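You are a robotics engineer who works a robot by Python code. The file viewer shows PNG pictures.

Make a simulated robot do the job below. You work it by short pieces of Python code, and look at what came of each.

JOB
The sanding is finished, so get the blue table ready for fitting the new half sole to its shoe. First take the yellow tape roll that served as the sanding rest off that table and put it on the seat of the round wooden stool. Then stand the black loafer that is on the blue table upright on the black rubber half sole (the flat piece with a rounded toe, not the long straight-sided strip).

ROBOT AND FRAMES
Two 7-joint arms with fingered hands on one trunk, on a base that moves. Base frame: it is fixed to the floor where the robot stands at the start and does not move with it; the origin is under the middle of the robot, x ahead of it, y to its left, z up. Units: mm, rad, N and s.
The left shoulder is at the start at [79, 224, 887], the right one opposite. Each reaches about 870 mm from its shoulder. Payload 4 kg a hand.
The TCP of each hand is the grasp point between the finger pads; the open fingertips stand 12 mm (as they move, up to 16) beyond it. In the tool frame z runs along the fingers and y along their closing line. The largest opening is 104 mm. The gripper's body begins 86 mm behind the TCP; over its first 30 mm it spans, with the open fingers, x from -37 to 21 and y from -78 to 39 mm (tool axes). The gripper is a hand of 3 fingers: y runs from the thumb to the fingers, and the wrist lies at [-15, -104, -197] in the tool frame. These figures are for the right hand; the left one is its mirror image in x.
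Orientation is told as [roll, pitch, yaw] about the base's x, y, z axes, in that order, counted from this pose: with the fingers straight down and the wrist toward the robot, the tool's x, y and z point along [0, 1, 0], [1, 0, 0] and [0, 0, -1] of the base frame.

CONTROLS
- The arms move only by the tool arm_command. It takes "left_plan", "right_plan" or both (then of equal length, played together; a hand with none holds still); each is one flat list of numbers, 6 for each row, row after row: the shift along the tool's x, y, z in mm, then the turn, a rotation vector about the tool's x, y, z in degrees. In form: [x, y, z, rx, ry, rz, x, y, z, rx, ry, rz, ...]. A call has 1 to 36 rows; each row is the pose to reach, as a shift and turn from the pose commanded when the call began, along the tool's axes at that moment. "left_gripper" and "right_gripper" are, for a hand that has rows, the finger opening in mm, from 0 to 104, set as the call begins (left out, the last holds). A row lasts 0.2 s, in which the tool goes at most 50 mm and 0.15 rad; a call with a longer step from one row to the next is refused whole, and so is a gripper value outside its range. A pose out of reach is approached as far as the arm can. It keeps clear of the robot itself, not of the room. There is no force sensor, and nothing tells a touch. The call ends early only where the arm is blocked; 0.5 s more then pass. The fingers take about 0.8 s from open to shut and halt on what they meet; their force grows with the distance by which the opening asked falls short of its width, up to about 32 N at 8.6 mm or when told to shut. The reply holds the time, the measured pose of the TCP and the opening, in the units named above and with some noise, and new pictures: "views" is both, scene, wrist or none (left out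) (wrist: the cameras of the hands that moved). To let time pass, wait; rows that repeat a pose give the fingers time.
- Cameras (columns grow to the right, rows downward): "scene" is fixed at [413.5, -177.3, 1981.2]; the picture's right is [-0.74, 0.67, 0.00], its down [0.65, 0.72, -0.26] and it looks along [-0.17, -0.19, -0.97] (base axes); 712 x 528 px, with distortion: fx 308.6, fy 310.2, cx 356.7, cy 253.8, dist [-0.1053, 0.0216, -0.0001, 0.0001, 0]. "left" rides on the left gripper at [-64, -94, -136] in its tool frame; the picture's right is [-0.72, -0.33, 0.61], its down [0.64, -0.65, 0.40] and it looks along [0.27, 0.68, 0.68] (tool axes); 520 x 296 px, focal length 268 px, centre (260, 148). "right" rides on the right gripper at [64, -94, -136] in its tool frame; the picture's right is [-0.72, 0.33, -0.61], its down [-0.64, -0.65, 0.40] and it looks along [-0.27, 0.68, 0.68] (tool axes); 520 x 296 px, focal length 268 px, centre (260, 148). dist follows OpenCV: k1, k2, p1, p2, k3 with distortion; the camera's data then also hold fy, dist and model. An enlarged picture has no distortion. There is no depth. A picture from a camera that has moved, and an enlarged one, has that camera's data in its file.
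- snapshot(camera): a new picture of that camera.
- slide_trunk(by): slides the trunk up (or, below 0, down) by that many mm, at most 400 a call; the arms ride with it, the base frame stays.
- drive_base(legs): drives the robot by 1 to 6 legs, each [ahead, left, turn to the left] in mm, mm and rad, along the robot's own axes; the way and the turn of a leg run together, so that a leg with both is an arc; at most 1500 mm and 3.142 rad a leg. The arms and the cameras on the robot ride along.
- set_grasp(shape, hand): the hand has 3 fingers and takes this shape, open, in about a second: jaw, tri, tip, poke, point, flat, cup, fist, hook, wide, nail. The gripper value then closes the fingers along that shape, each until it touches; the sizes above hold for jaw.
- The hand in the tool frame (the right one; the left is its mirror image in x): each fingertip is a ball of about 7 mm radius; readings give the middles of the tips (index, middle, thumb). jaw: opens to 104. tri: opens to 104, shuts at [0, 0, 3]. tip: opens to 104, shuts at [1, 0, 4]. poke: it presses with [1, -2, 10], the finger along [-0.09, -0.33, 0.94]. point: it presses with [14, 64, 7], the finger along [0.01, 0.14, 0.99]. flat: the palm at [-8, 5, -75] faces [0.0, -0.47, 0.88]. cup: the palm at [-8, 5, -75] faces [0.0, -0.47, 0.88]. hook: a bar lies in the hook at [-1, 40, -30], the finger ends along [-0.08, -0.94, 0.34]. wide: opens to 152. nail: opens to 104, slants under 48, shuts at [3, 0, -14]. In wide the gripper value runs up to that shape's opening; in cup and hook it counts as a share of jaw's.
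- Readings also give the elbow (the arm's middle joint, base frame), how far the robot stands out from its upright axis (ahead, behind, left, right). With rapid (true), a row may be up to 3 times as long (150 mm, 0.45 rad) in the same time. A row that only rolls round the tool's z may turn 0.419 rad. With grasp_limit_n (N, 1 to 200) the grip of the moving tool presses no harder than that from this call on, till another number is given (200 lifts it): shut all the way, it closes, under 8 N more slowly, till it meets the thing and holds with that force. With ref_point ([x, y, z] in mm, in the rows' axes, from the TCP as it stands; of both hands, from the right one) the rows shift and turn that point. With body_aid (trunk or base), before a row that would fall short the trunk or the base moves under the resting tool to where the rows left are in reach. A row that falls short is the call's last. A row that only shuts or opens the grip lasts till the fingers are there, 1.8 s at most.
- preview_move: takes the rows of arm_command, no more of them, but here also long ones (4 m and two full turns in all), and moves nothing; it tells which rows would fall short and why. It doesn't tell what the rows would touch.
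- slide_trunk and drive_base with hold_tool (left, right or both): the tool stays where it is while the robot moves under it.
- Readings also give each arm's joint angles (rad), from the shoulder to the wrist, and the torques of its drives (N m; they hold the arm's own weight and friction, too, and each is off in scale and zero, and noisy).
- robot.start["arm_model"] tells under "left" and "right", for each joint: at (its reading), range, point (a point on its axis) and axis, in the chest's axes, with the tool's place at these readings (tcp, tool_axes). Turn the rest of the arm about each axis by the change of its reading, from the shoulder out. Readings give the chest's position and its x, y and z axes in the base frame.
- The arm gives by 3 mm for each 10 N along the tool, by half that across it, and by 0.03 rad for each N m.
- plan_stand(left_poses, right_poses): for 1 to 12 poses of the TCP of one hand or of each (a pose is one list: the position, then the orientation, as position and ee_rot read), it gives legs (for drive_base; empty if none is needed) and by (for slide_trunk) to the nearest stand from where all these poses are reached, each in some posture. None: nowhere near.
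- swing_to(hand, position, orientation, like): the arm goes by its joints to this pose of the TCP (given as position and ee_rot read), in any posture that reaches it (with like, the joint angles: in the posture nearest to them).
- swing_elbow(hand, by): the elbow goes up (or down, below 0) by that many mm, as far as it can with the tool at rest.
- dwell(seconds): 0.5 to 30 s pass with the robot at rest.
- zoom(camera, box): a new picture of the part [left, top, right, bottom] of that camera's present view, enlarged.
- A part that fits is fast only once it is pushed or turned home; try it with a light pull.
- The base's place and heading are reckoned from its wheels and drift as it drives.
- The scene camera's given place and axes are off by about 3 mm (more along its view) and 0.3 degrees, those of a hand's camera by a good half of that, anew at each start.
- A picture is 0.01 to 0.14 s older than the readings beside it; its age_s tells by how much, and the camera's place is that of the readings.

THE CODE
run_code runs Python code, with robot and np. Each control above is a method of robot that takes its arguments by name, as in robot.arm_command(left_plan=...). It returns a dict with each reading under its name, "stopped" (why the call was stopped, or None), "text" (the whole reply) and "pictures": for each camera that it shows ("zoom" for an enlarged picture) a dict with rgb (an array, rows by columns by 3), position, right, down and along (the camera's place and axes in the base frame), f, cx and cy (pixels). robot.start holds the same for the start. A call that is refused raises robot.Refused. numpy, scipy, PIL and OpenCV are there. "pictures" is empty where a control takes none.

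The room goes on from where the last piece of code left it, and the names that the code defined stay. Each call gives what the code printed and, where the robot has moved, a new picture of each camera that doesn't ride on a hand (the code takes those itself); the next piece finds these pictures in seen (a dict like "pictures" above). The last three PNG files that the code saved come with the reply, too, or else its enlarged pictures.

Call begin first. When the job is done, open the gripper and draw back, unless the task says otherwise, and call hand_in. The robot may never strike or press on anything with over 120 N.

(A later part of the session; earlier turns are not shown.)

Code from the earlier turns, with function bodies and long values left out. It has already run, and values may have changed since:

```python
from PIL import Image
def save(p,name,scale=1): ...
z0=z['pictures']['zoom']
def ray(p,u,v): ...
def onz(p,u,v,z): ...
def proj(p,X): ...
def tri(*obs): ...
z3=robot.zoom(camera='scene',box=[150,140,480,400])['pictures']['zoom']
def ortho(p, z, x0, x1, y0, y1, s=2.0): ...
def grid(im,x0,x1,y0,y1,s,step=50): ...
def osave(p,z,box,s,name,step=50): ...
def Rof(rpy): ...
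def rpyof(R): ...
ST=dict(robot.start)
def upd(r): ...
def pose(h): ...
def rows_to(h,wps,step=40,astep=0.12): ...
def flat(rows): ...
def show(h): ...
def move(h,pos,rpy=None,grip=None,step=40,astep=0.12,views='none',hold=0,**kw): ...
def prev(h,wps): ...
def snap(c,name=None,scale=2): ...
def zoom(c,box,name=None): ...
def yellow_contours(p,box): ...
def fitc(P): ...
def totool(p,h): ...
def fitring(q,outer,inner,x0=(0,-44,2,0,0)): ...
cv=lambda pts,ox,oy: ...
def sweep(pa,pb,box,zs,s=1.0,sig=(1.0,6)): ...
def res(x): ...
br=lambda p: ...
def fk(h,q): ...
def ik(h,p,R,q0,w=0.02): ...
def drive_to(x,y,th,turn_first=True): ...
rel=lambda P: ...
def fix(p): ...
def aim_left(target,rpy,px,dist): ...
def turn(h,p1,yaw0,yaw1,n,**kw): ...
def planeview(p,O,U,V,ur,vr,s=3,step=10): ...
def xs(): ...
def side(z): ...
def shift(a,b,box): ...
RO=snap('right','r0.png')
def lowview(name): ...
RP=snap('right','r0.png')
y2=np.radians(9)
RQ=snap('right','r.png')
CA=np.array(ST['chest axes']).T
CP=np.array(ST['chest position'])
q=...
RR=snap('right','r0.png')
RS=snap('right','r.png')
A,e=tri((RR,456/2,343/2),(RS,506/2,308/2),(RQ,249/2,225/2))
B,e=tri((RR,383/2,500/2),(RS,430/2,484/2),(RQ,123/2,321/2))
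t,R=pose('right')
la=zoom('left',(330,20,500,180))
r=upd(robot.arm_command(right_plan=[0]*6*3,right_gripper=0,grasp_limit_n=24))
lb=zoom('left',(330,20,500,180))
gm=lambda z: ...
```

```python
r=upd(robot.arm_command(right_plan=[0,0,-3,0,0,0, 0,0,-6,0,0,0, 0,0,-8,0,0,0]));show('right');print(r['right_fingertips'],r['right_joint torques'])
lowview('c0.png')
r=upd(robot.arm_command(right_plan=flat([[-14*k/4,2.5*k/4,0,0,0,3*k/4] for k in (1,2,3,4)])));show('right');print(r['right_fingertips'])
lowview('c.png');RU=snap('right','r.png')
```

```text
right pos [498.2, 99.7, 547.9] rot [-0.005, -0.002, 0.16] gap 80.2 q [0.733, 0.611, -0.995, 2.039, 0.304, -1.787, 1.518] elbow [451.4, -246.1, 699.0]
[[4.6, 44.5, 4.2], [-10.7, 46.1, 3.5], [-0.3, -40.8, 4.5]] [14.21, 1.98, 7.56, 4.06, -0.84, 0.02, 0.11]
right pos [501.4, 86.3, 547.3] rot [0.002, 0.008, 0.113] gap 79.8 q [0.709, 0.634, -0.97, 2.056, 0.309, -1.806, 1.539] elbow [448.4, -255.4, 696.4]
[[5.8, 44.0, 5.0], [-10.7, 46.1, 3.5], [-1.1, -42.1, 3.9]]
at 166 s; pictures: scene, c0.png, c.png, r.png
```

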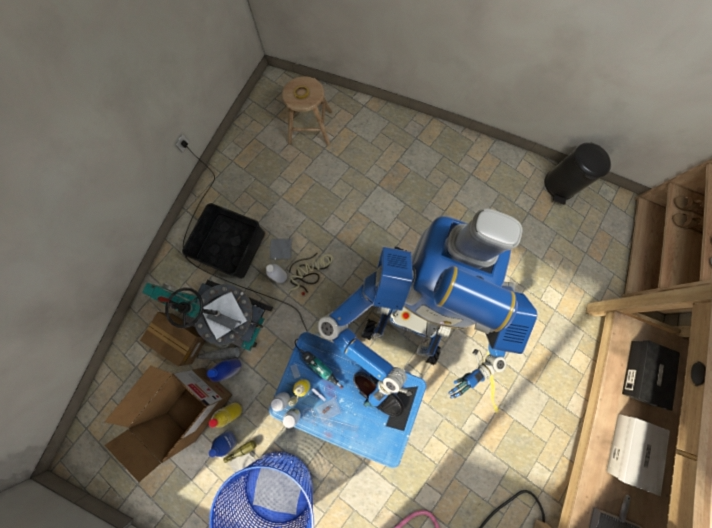

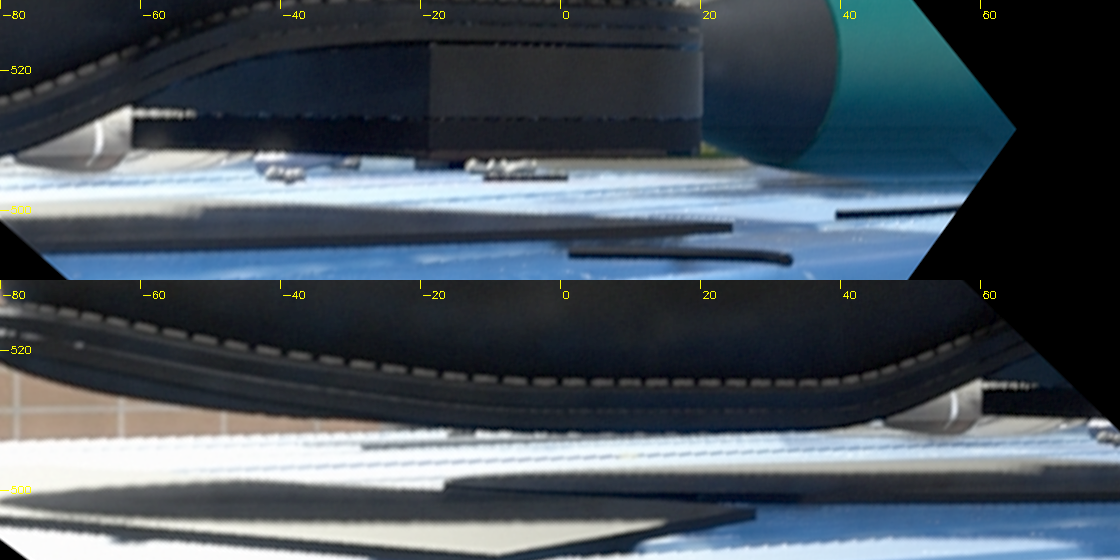

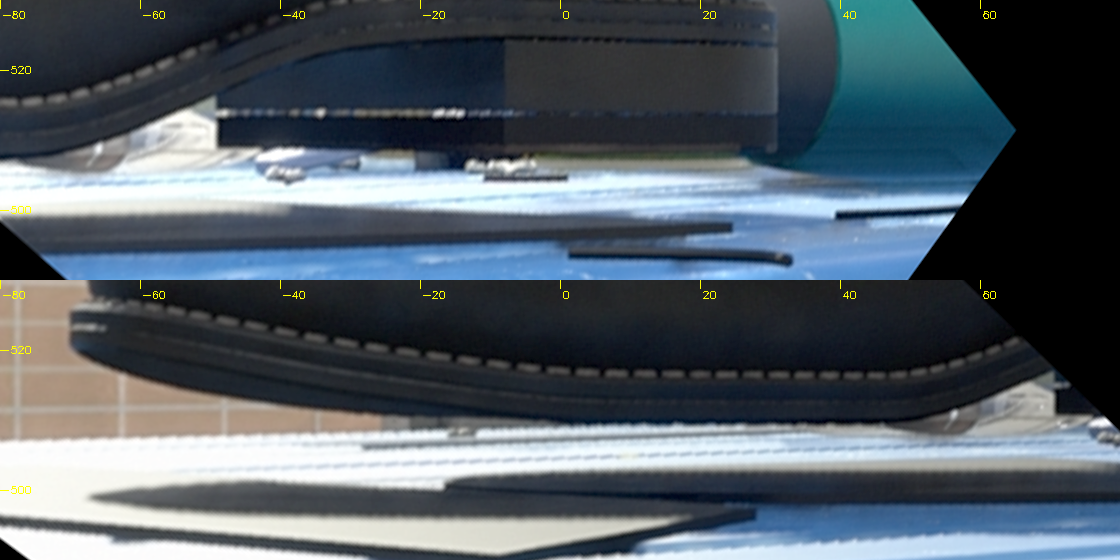

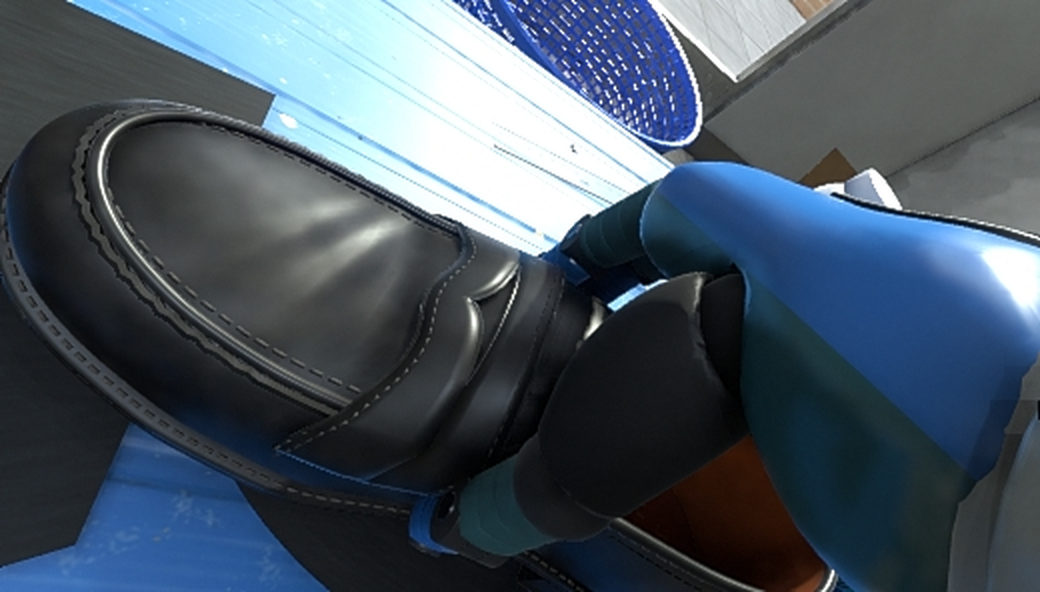

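```python
r=upd(robot.arm_command(right_plan=[0,0,2.5,0,0,0, 0,0,5,0,0,0, 0,0,7,0,0,0]));show('right');print(r['right_joint torques'])
for k in range(3):
    r=upd(robot.arm_command(right_plan=[0,0,1.0,0,0,0]*2));show('right');print(r['right_joint torques'])
    if r['right_joint torques'][0]<12.4:break
lowview('c.png');RV=snap('right','r.png')
```

```text
right pos [501.4, 87.3, 541.9] rot [0.001, 0.008, 0.113] gap 79.8 q [0.702, 0.63, -0.981, 2.044, 0.298, -1.794, 1.543] elbow [446.6, -254.2, 694.7]
[13.32, 2.66, 7.19, 4.21, -1.01, 0.17, 0.14]
right pos [501.2, 86.7, 540.8] rot [0.001, 0.008, 0.113] gap 79.8 q [0.7, 0.63, -0.981, 2.044, 0.297, -1.792, 1.543] elbow [447.6, -258.3, 695.3]
[13.57, 3.19, 7.5, 4.56, -0.92, 0.06, 0.14]
right pos [501.4, 85.9, 539.9] rot [0.0, 0.005, 0.114] gap 79.8 q [0.698, 0.63, -0.983, 2.044, 0.295, -1.791, 1.543] elbow [447.6, -258.3, 695.3]
[13.39, 2.34, 7.06, 4.0, -0.96, 0.1, 0.12]
right pos [499.7, 86.0, 538.3] rot [0.0, 0.006, 0.114] gap 78.8 q [0.696, 0.63, -0.983, 2.042, 0.293, -1.787, 1.543] elbow [445.7, -253.9, 693.9]
[13.15, 3.1, 7.16, 3.98, -0.78, 0.02, 0.08]
at 169 s; pictures: scene, c.png, r.png
```

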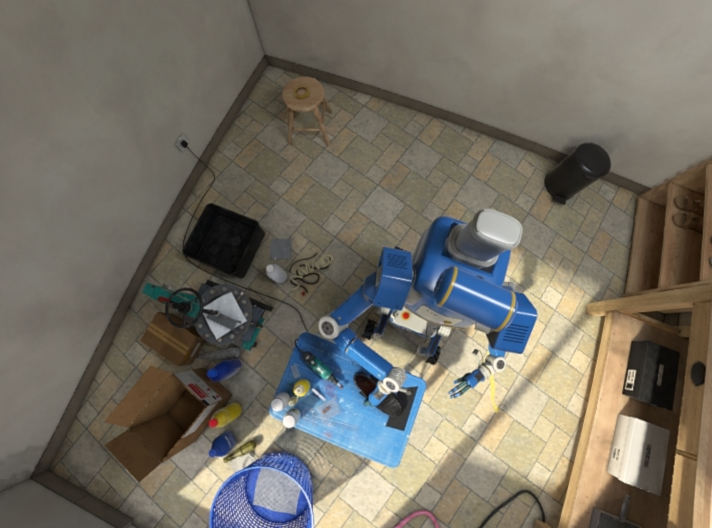

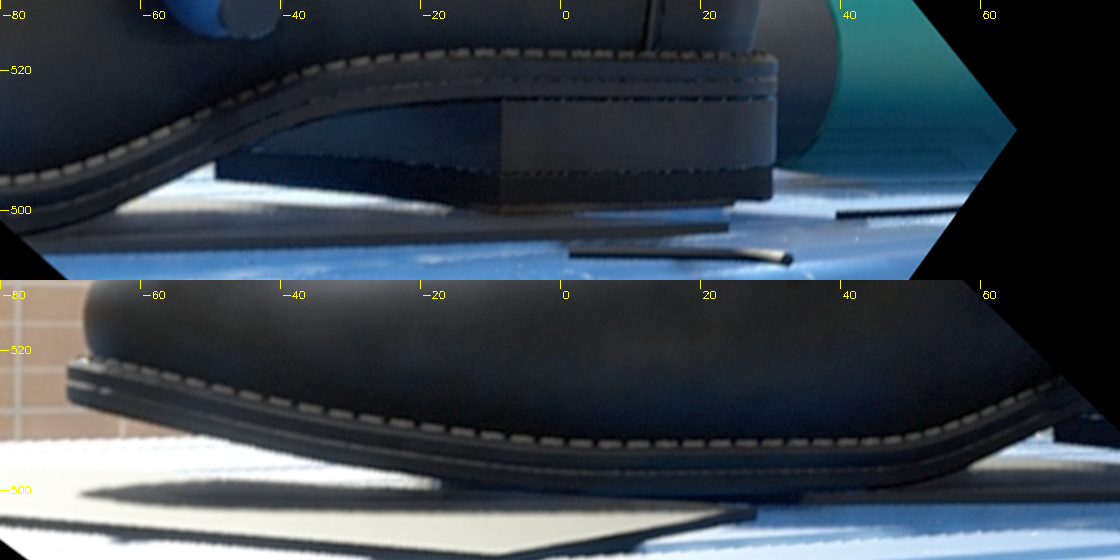

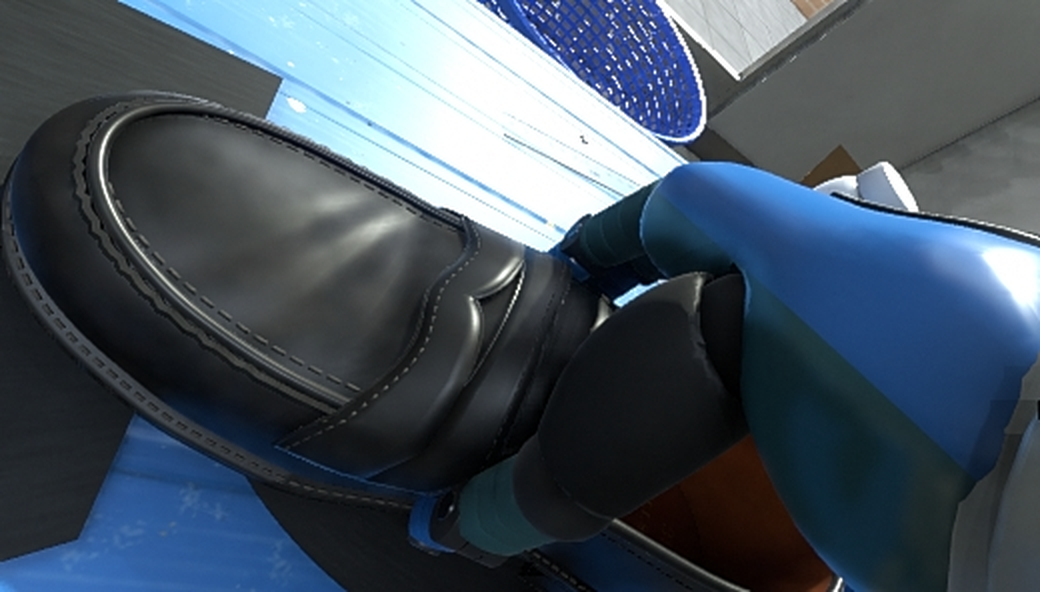

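```python
r=upd(robot.arm_command(right_plan=[0,0,1.0,0,0,0]*2));show('right');print(r['right_joint torques'])
r=upd(robot.arm_command(right_plan=[0]*6*4,right_gripper=0,grasp_limit_n=4));show('right');print(r['right_joint torques'])
r=upd(robot.arm_command(right_plan=[0]*6*3,right_gripper=88));show('right')
r=upd(robot.arm_command(right_plan=[0]*6*3,right_gripper=104,grasp_limit_n=20));show('right');print(r['right_fingertips'])
lowview('c.png');RW=snap('right','r.png')
```

```text
right pos [500.0, 86.3, 538.0] rot [0.0, 0.008, 0.114] gap 78.7 q [0.696, 0.63, -0.983, 2.039, 0.295, -1.785, 1.541] elbow [445.7, -253.9, 693.9]
[12.69, 2.48, 6.95, 3.51, -0.72, 0.2, 0.11]
right pos [501.9, 86.4, 537.6] rot [0.0, 0.008, 0.114] gap 75.9 q [0.696, 0.63, -0.983, 2.037, 0.295, -1.784, 1.541] elbow [445.7, -253.9, 693.9]
[12.82, 2.54, 6.58, 4.26, -0.72, 0.23, 0.16]
right pos [501.8, 86.1, 537.3] rot [-0.001, 0.006, 0.113] gap 88.4 q [0.695, 0.63, -0.984, 2.039, 0.29, -1.784, 1.543] elbow [444.6, -257.3, 694.5]
right pos [501.8, 86.1, 537.3] rot [-0.001, 0.006, 0.113] gap 97.3 q [0.695, 0.63, -0.984, 2.039, 0.29, -1.784, 1.543] elbow [444.6, -257.3, 694.5]
[[6.0, 56.9, 3.1], [-11.7, 57.3, 4.9], [0.3, -60.4, 0.7]]
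at 178 s; pictures: scene, c.png, r.png
```

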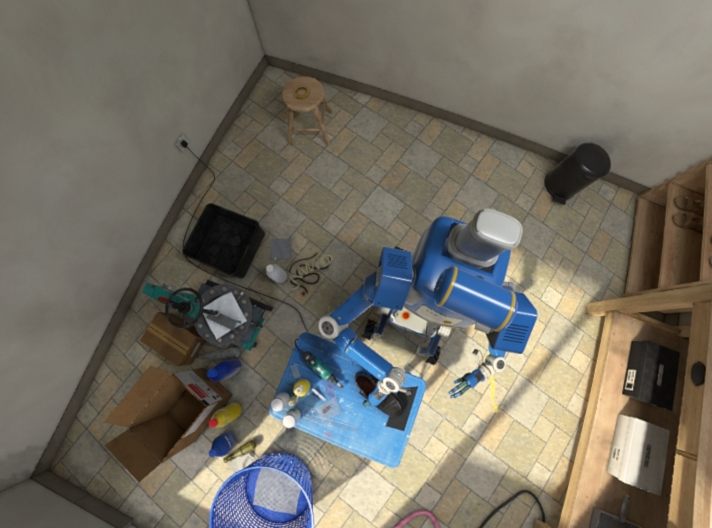

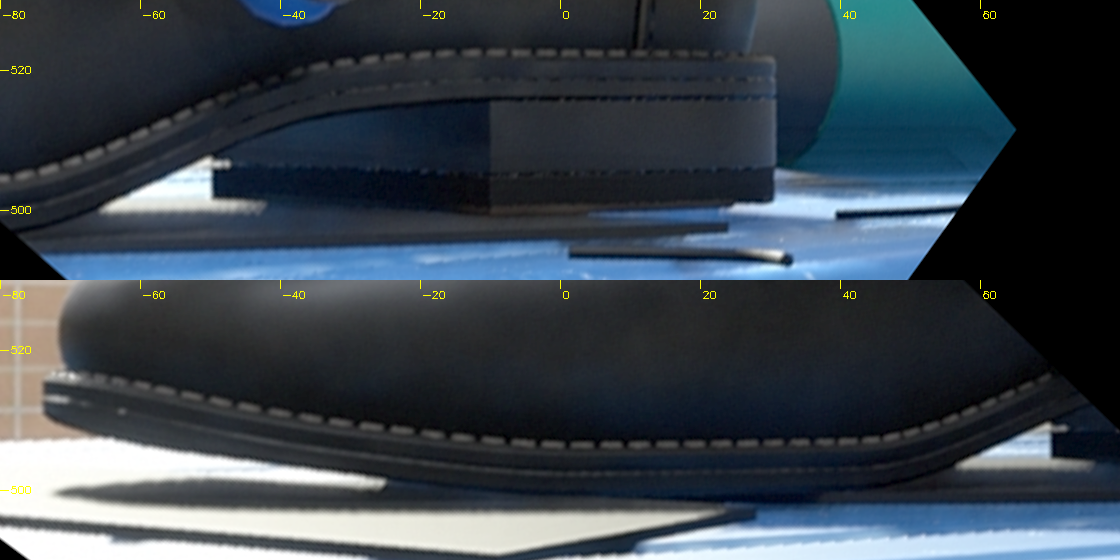

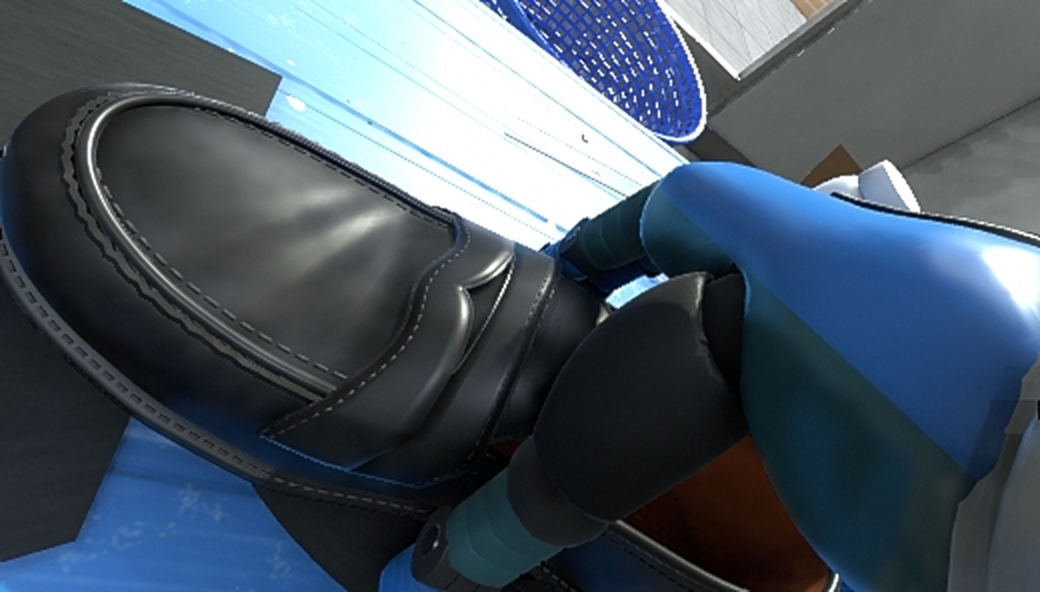

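```python
p,_=pose('right')
r=move('right',p+[0,0,65],None,step=9)
r=move('right',(530,50,660),(0,0,0.45),step=20)
r=move('right',(540,-10,690),(0,0,0.7),step=20);RX=snap('right','r.png')
r=move('right',(590,-120,770),(0,0,0.75),step=30)
lowview('c.png')
ZF=fix(zoom('scene',(345,360,425,430)))
osave(ZF,503,(380,640,-80,300),2.6,'o1.png',20);
```

```text
right pos [499.8, 86.2, 603.5] rot [0.0, 0.006, 0.113] gap 97.2 q [0.777, 0.637, -0.89, 2.126, 0.4, -1.929, 1.517] elbow [464.0, -245.6, 716.1]
right pos [530.4, 51.6, 658.9] rot [-0.001, -0.005, 0.453] gap 97.2 q [0.775, 0.894, -0.719, 2.236, 0.66, -1.681, 1.178] elbow [477.0, -312.5, 762.0]
right pos [541.7, -11.0, 689.5] rot [0.0, -0.006, 0.693] gap 97.2 q [0.628, 1.169, -0.496, 2.318, 0.942, -1.433, 0.873] elbow [449.5, -399.2, 801.0]
right pos [589.8, -120.4, 770.6] rot [0.004, 0.004, 0.75] gap 97.2 q [0.332, 1.559, -0.035, 2.176, 1.45, -1.223, 0.482] elbow [387.6, -484.7, 890.8]
at 187 s; pictures: scene, r.png, c.png, o1.png
```

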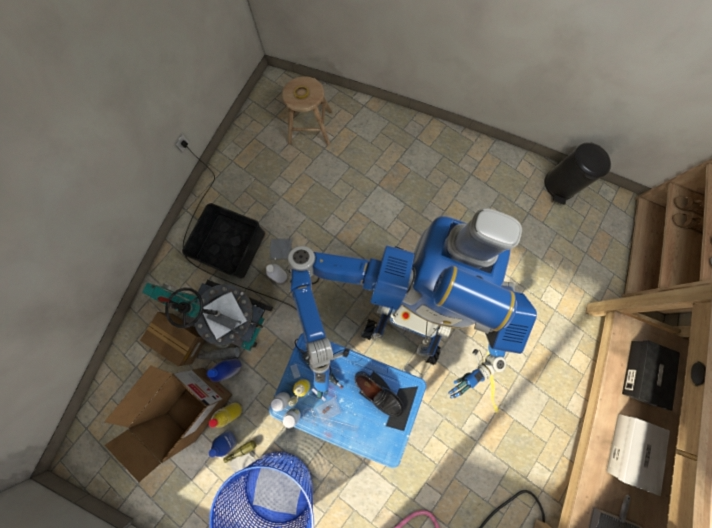

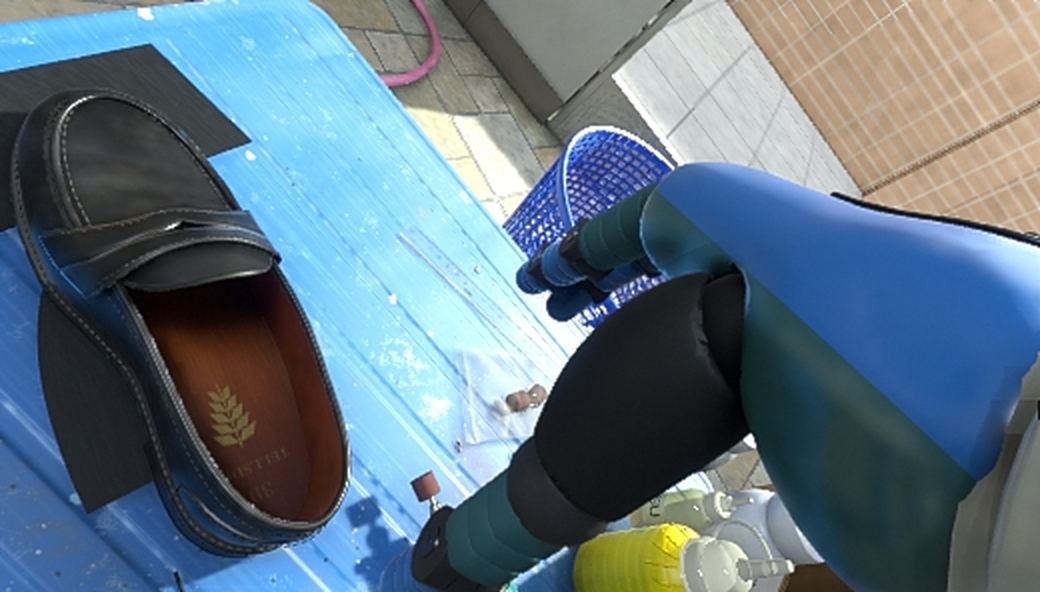

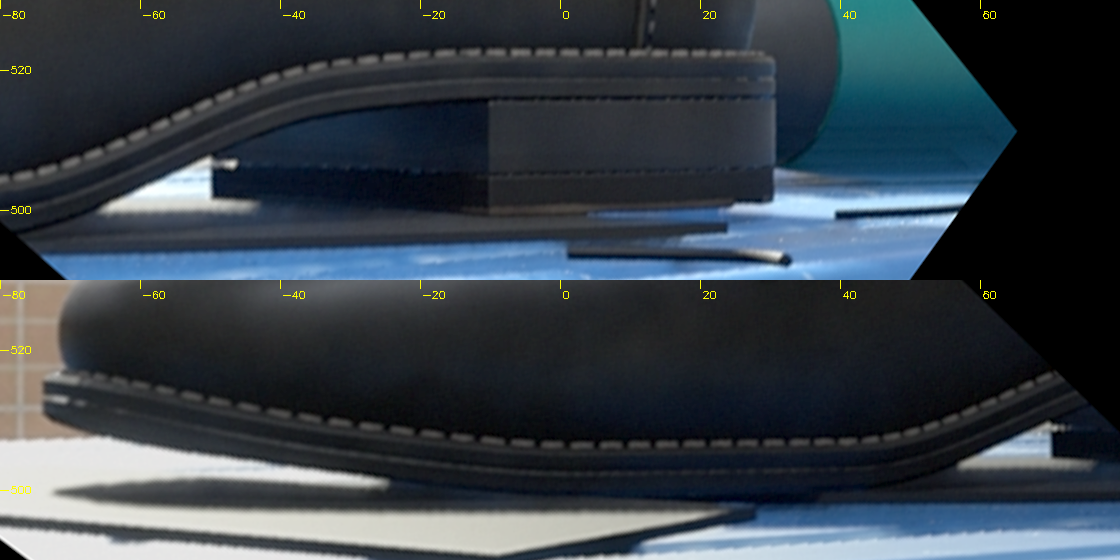

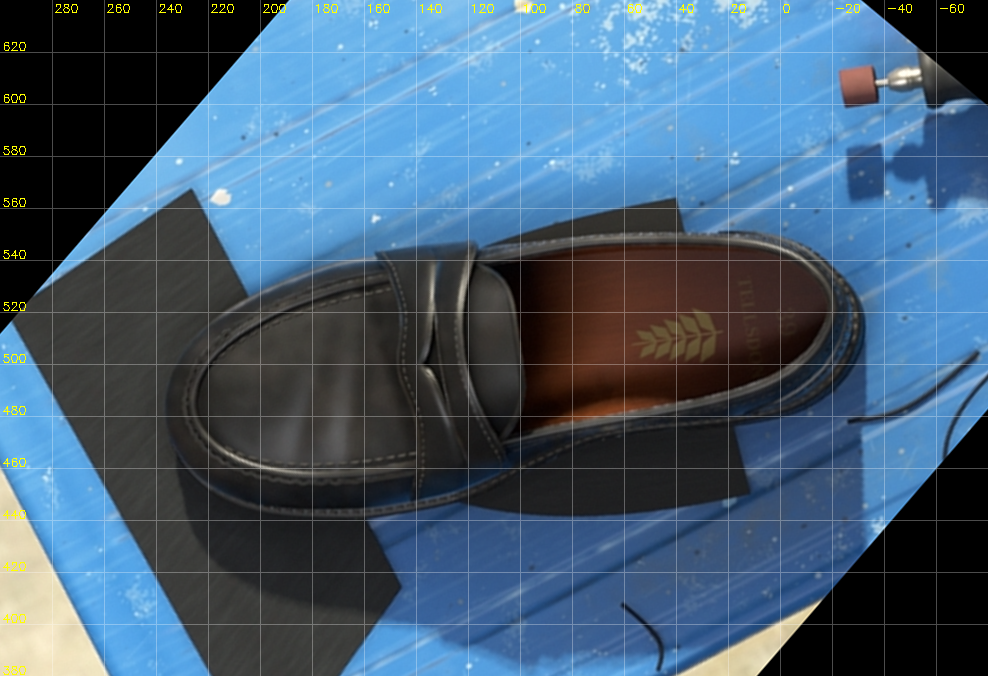

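```python
r=move('left',(250,345,620),(0,-0.9,-0.25),step=25)
r=move('left',(300,390,750),(0,-0.2,0.2),step=30)
r=upd(robot.arm_command(right_plan=[0,0,-20,0,0,0, 0,0,-40,0,0,0],right_gripper=104))
r=upd(robot.drive_base(legs=[[-280,0,0]]));print(r['robot x, y, heading'])
r=upd(robot.dwell(seconds=3))
zend=zoom('scene',[260,320,440,480])
Image.fromarray(np.hstack([z0['rgb'],zend['rgb']])).save('c.png')
zs_=zoom('scene',(250,60,370,160),'z2.png')
zfl=zoom('scene',[150,140,480,400])
Image.fromarray(np.hstack([z3['rgb'],zfl['rgb']])).save('c0.png')
```

```text
left pos [250.7, 345.5, 619.6] rot [0.003, -0.902, -0.253] gap 104.0 q [-0.522, 0.555, 0.246, 2.171, 2.047, -0.764, -1.363] elbow [-229.6, 242.1, 643.8]
left pos [298.0, 388.4, 748.9] rot [0.002, -0.198, 0.201] gap 104.0 q [0.082, 1.372, 0.147, 2.412, 1.141, -1.155, 0.606] elbow [-137.1, 459.2, 828.8]
[-229.6, -201.8, 0.495]
at 200 s; pictures: scene, c.png, z2.png, c0.png
```

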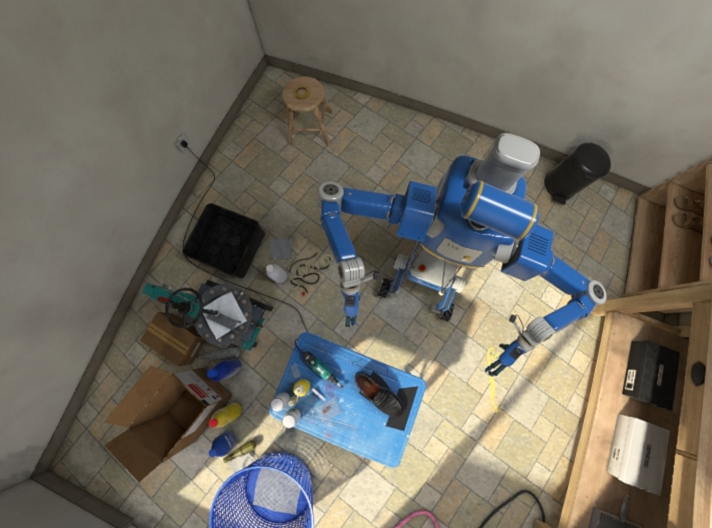

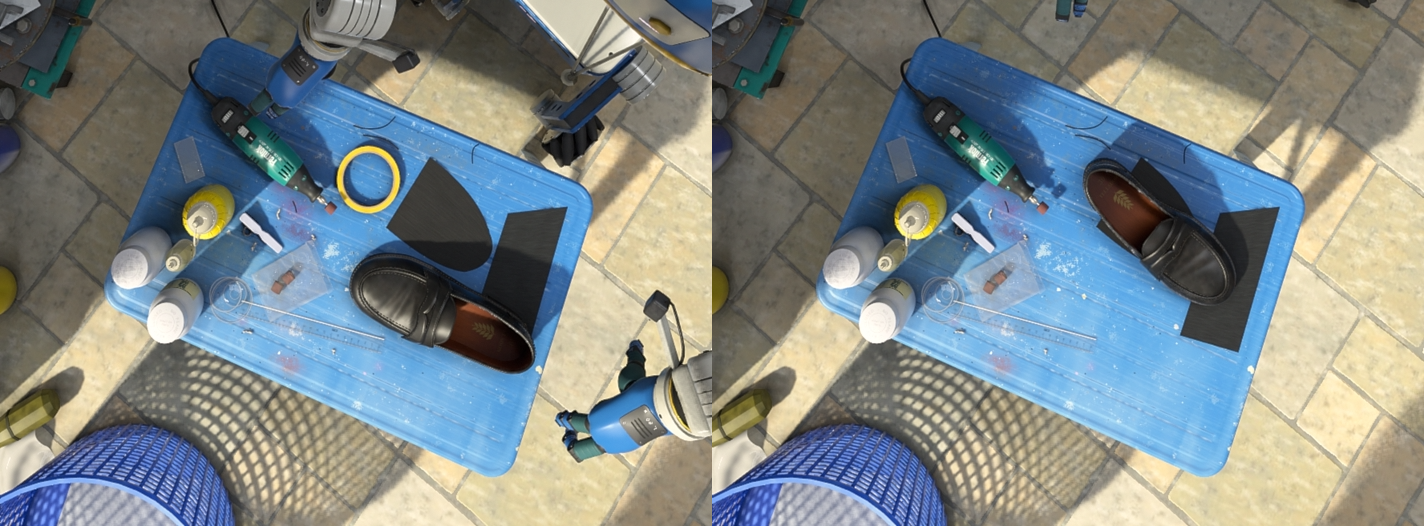

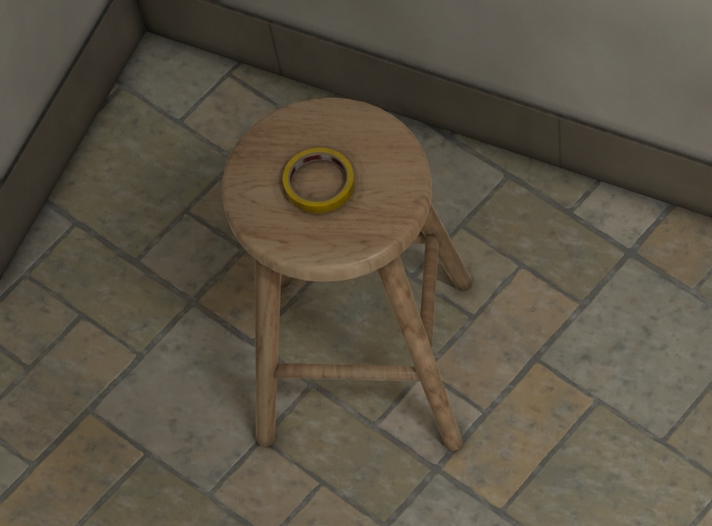

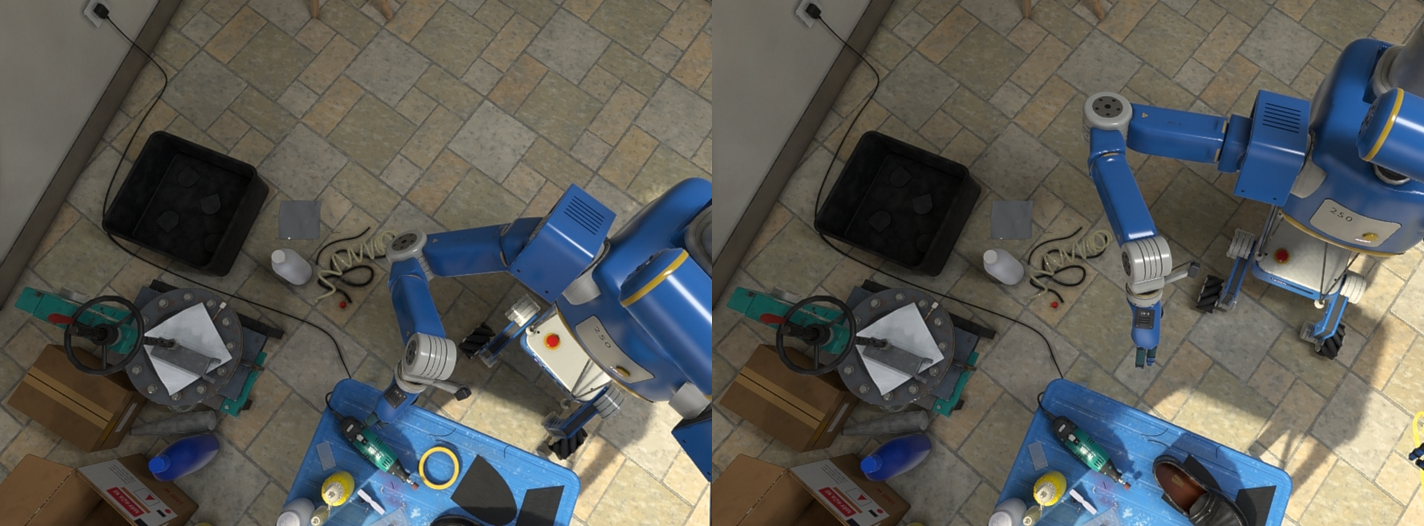

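Request:
hand_in()

```text
Handed in.
```

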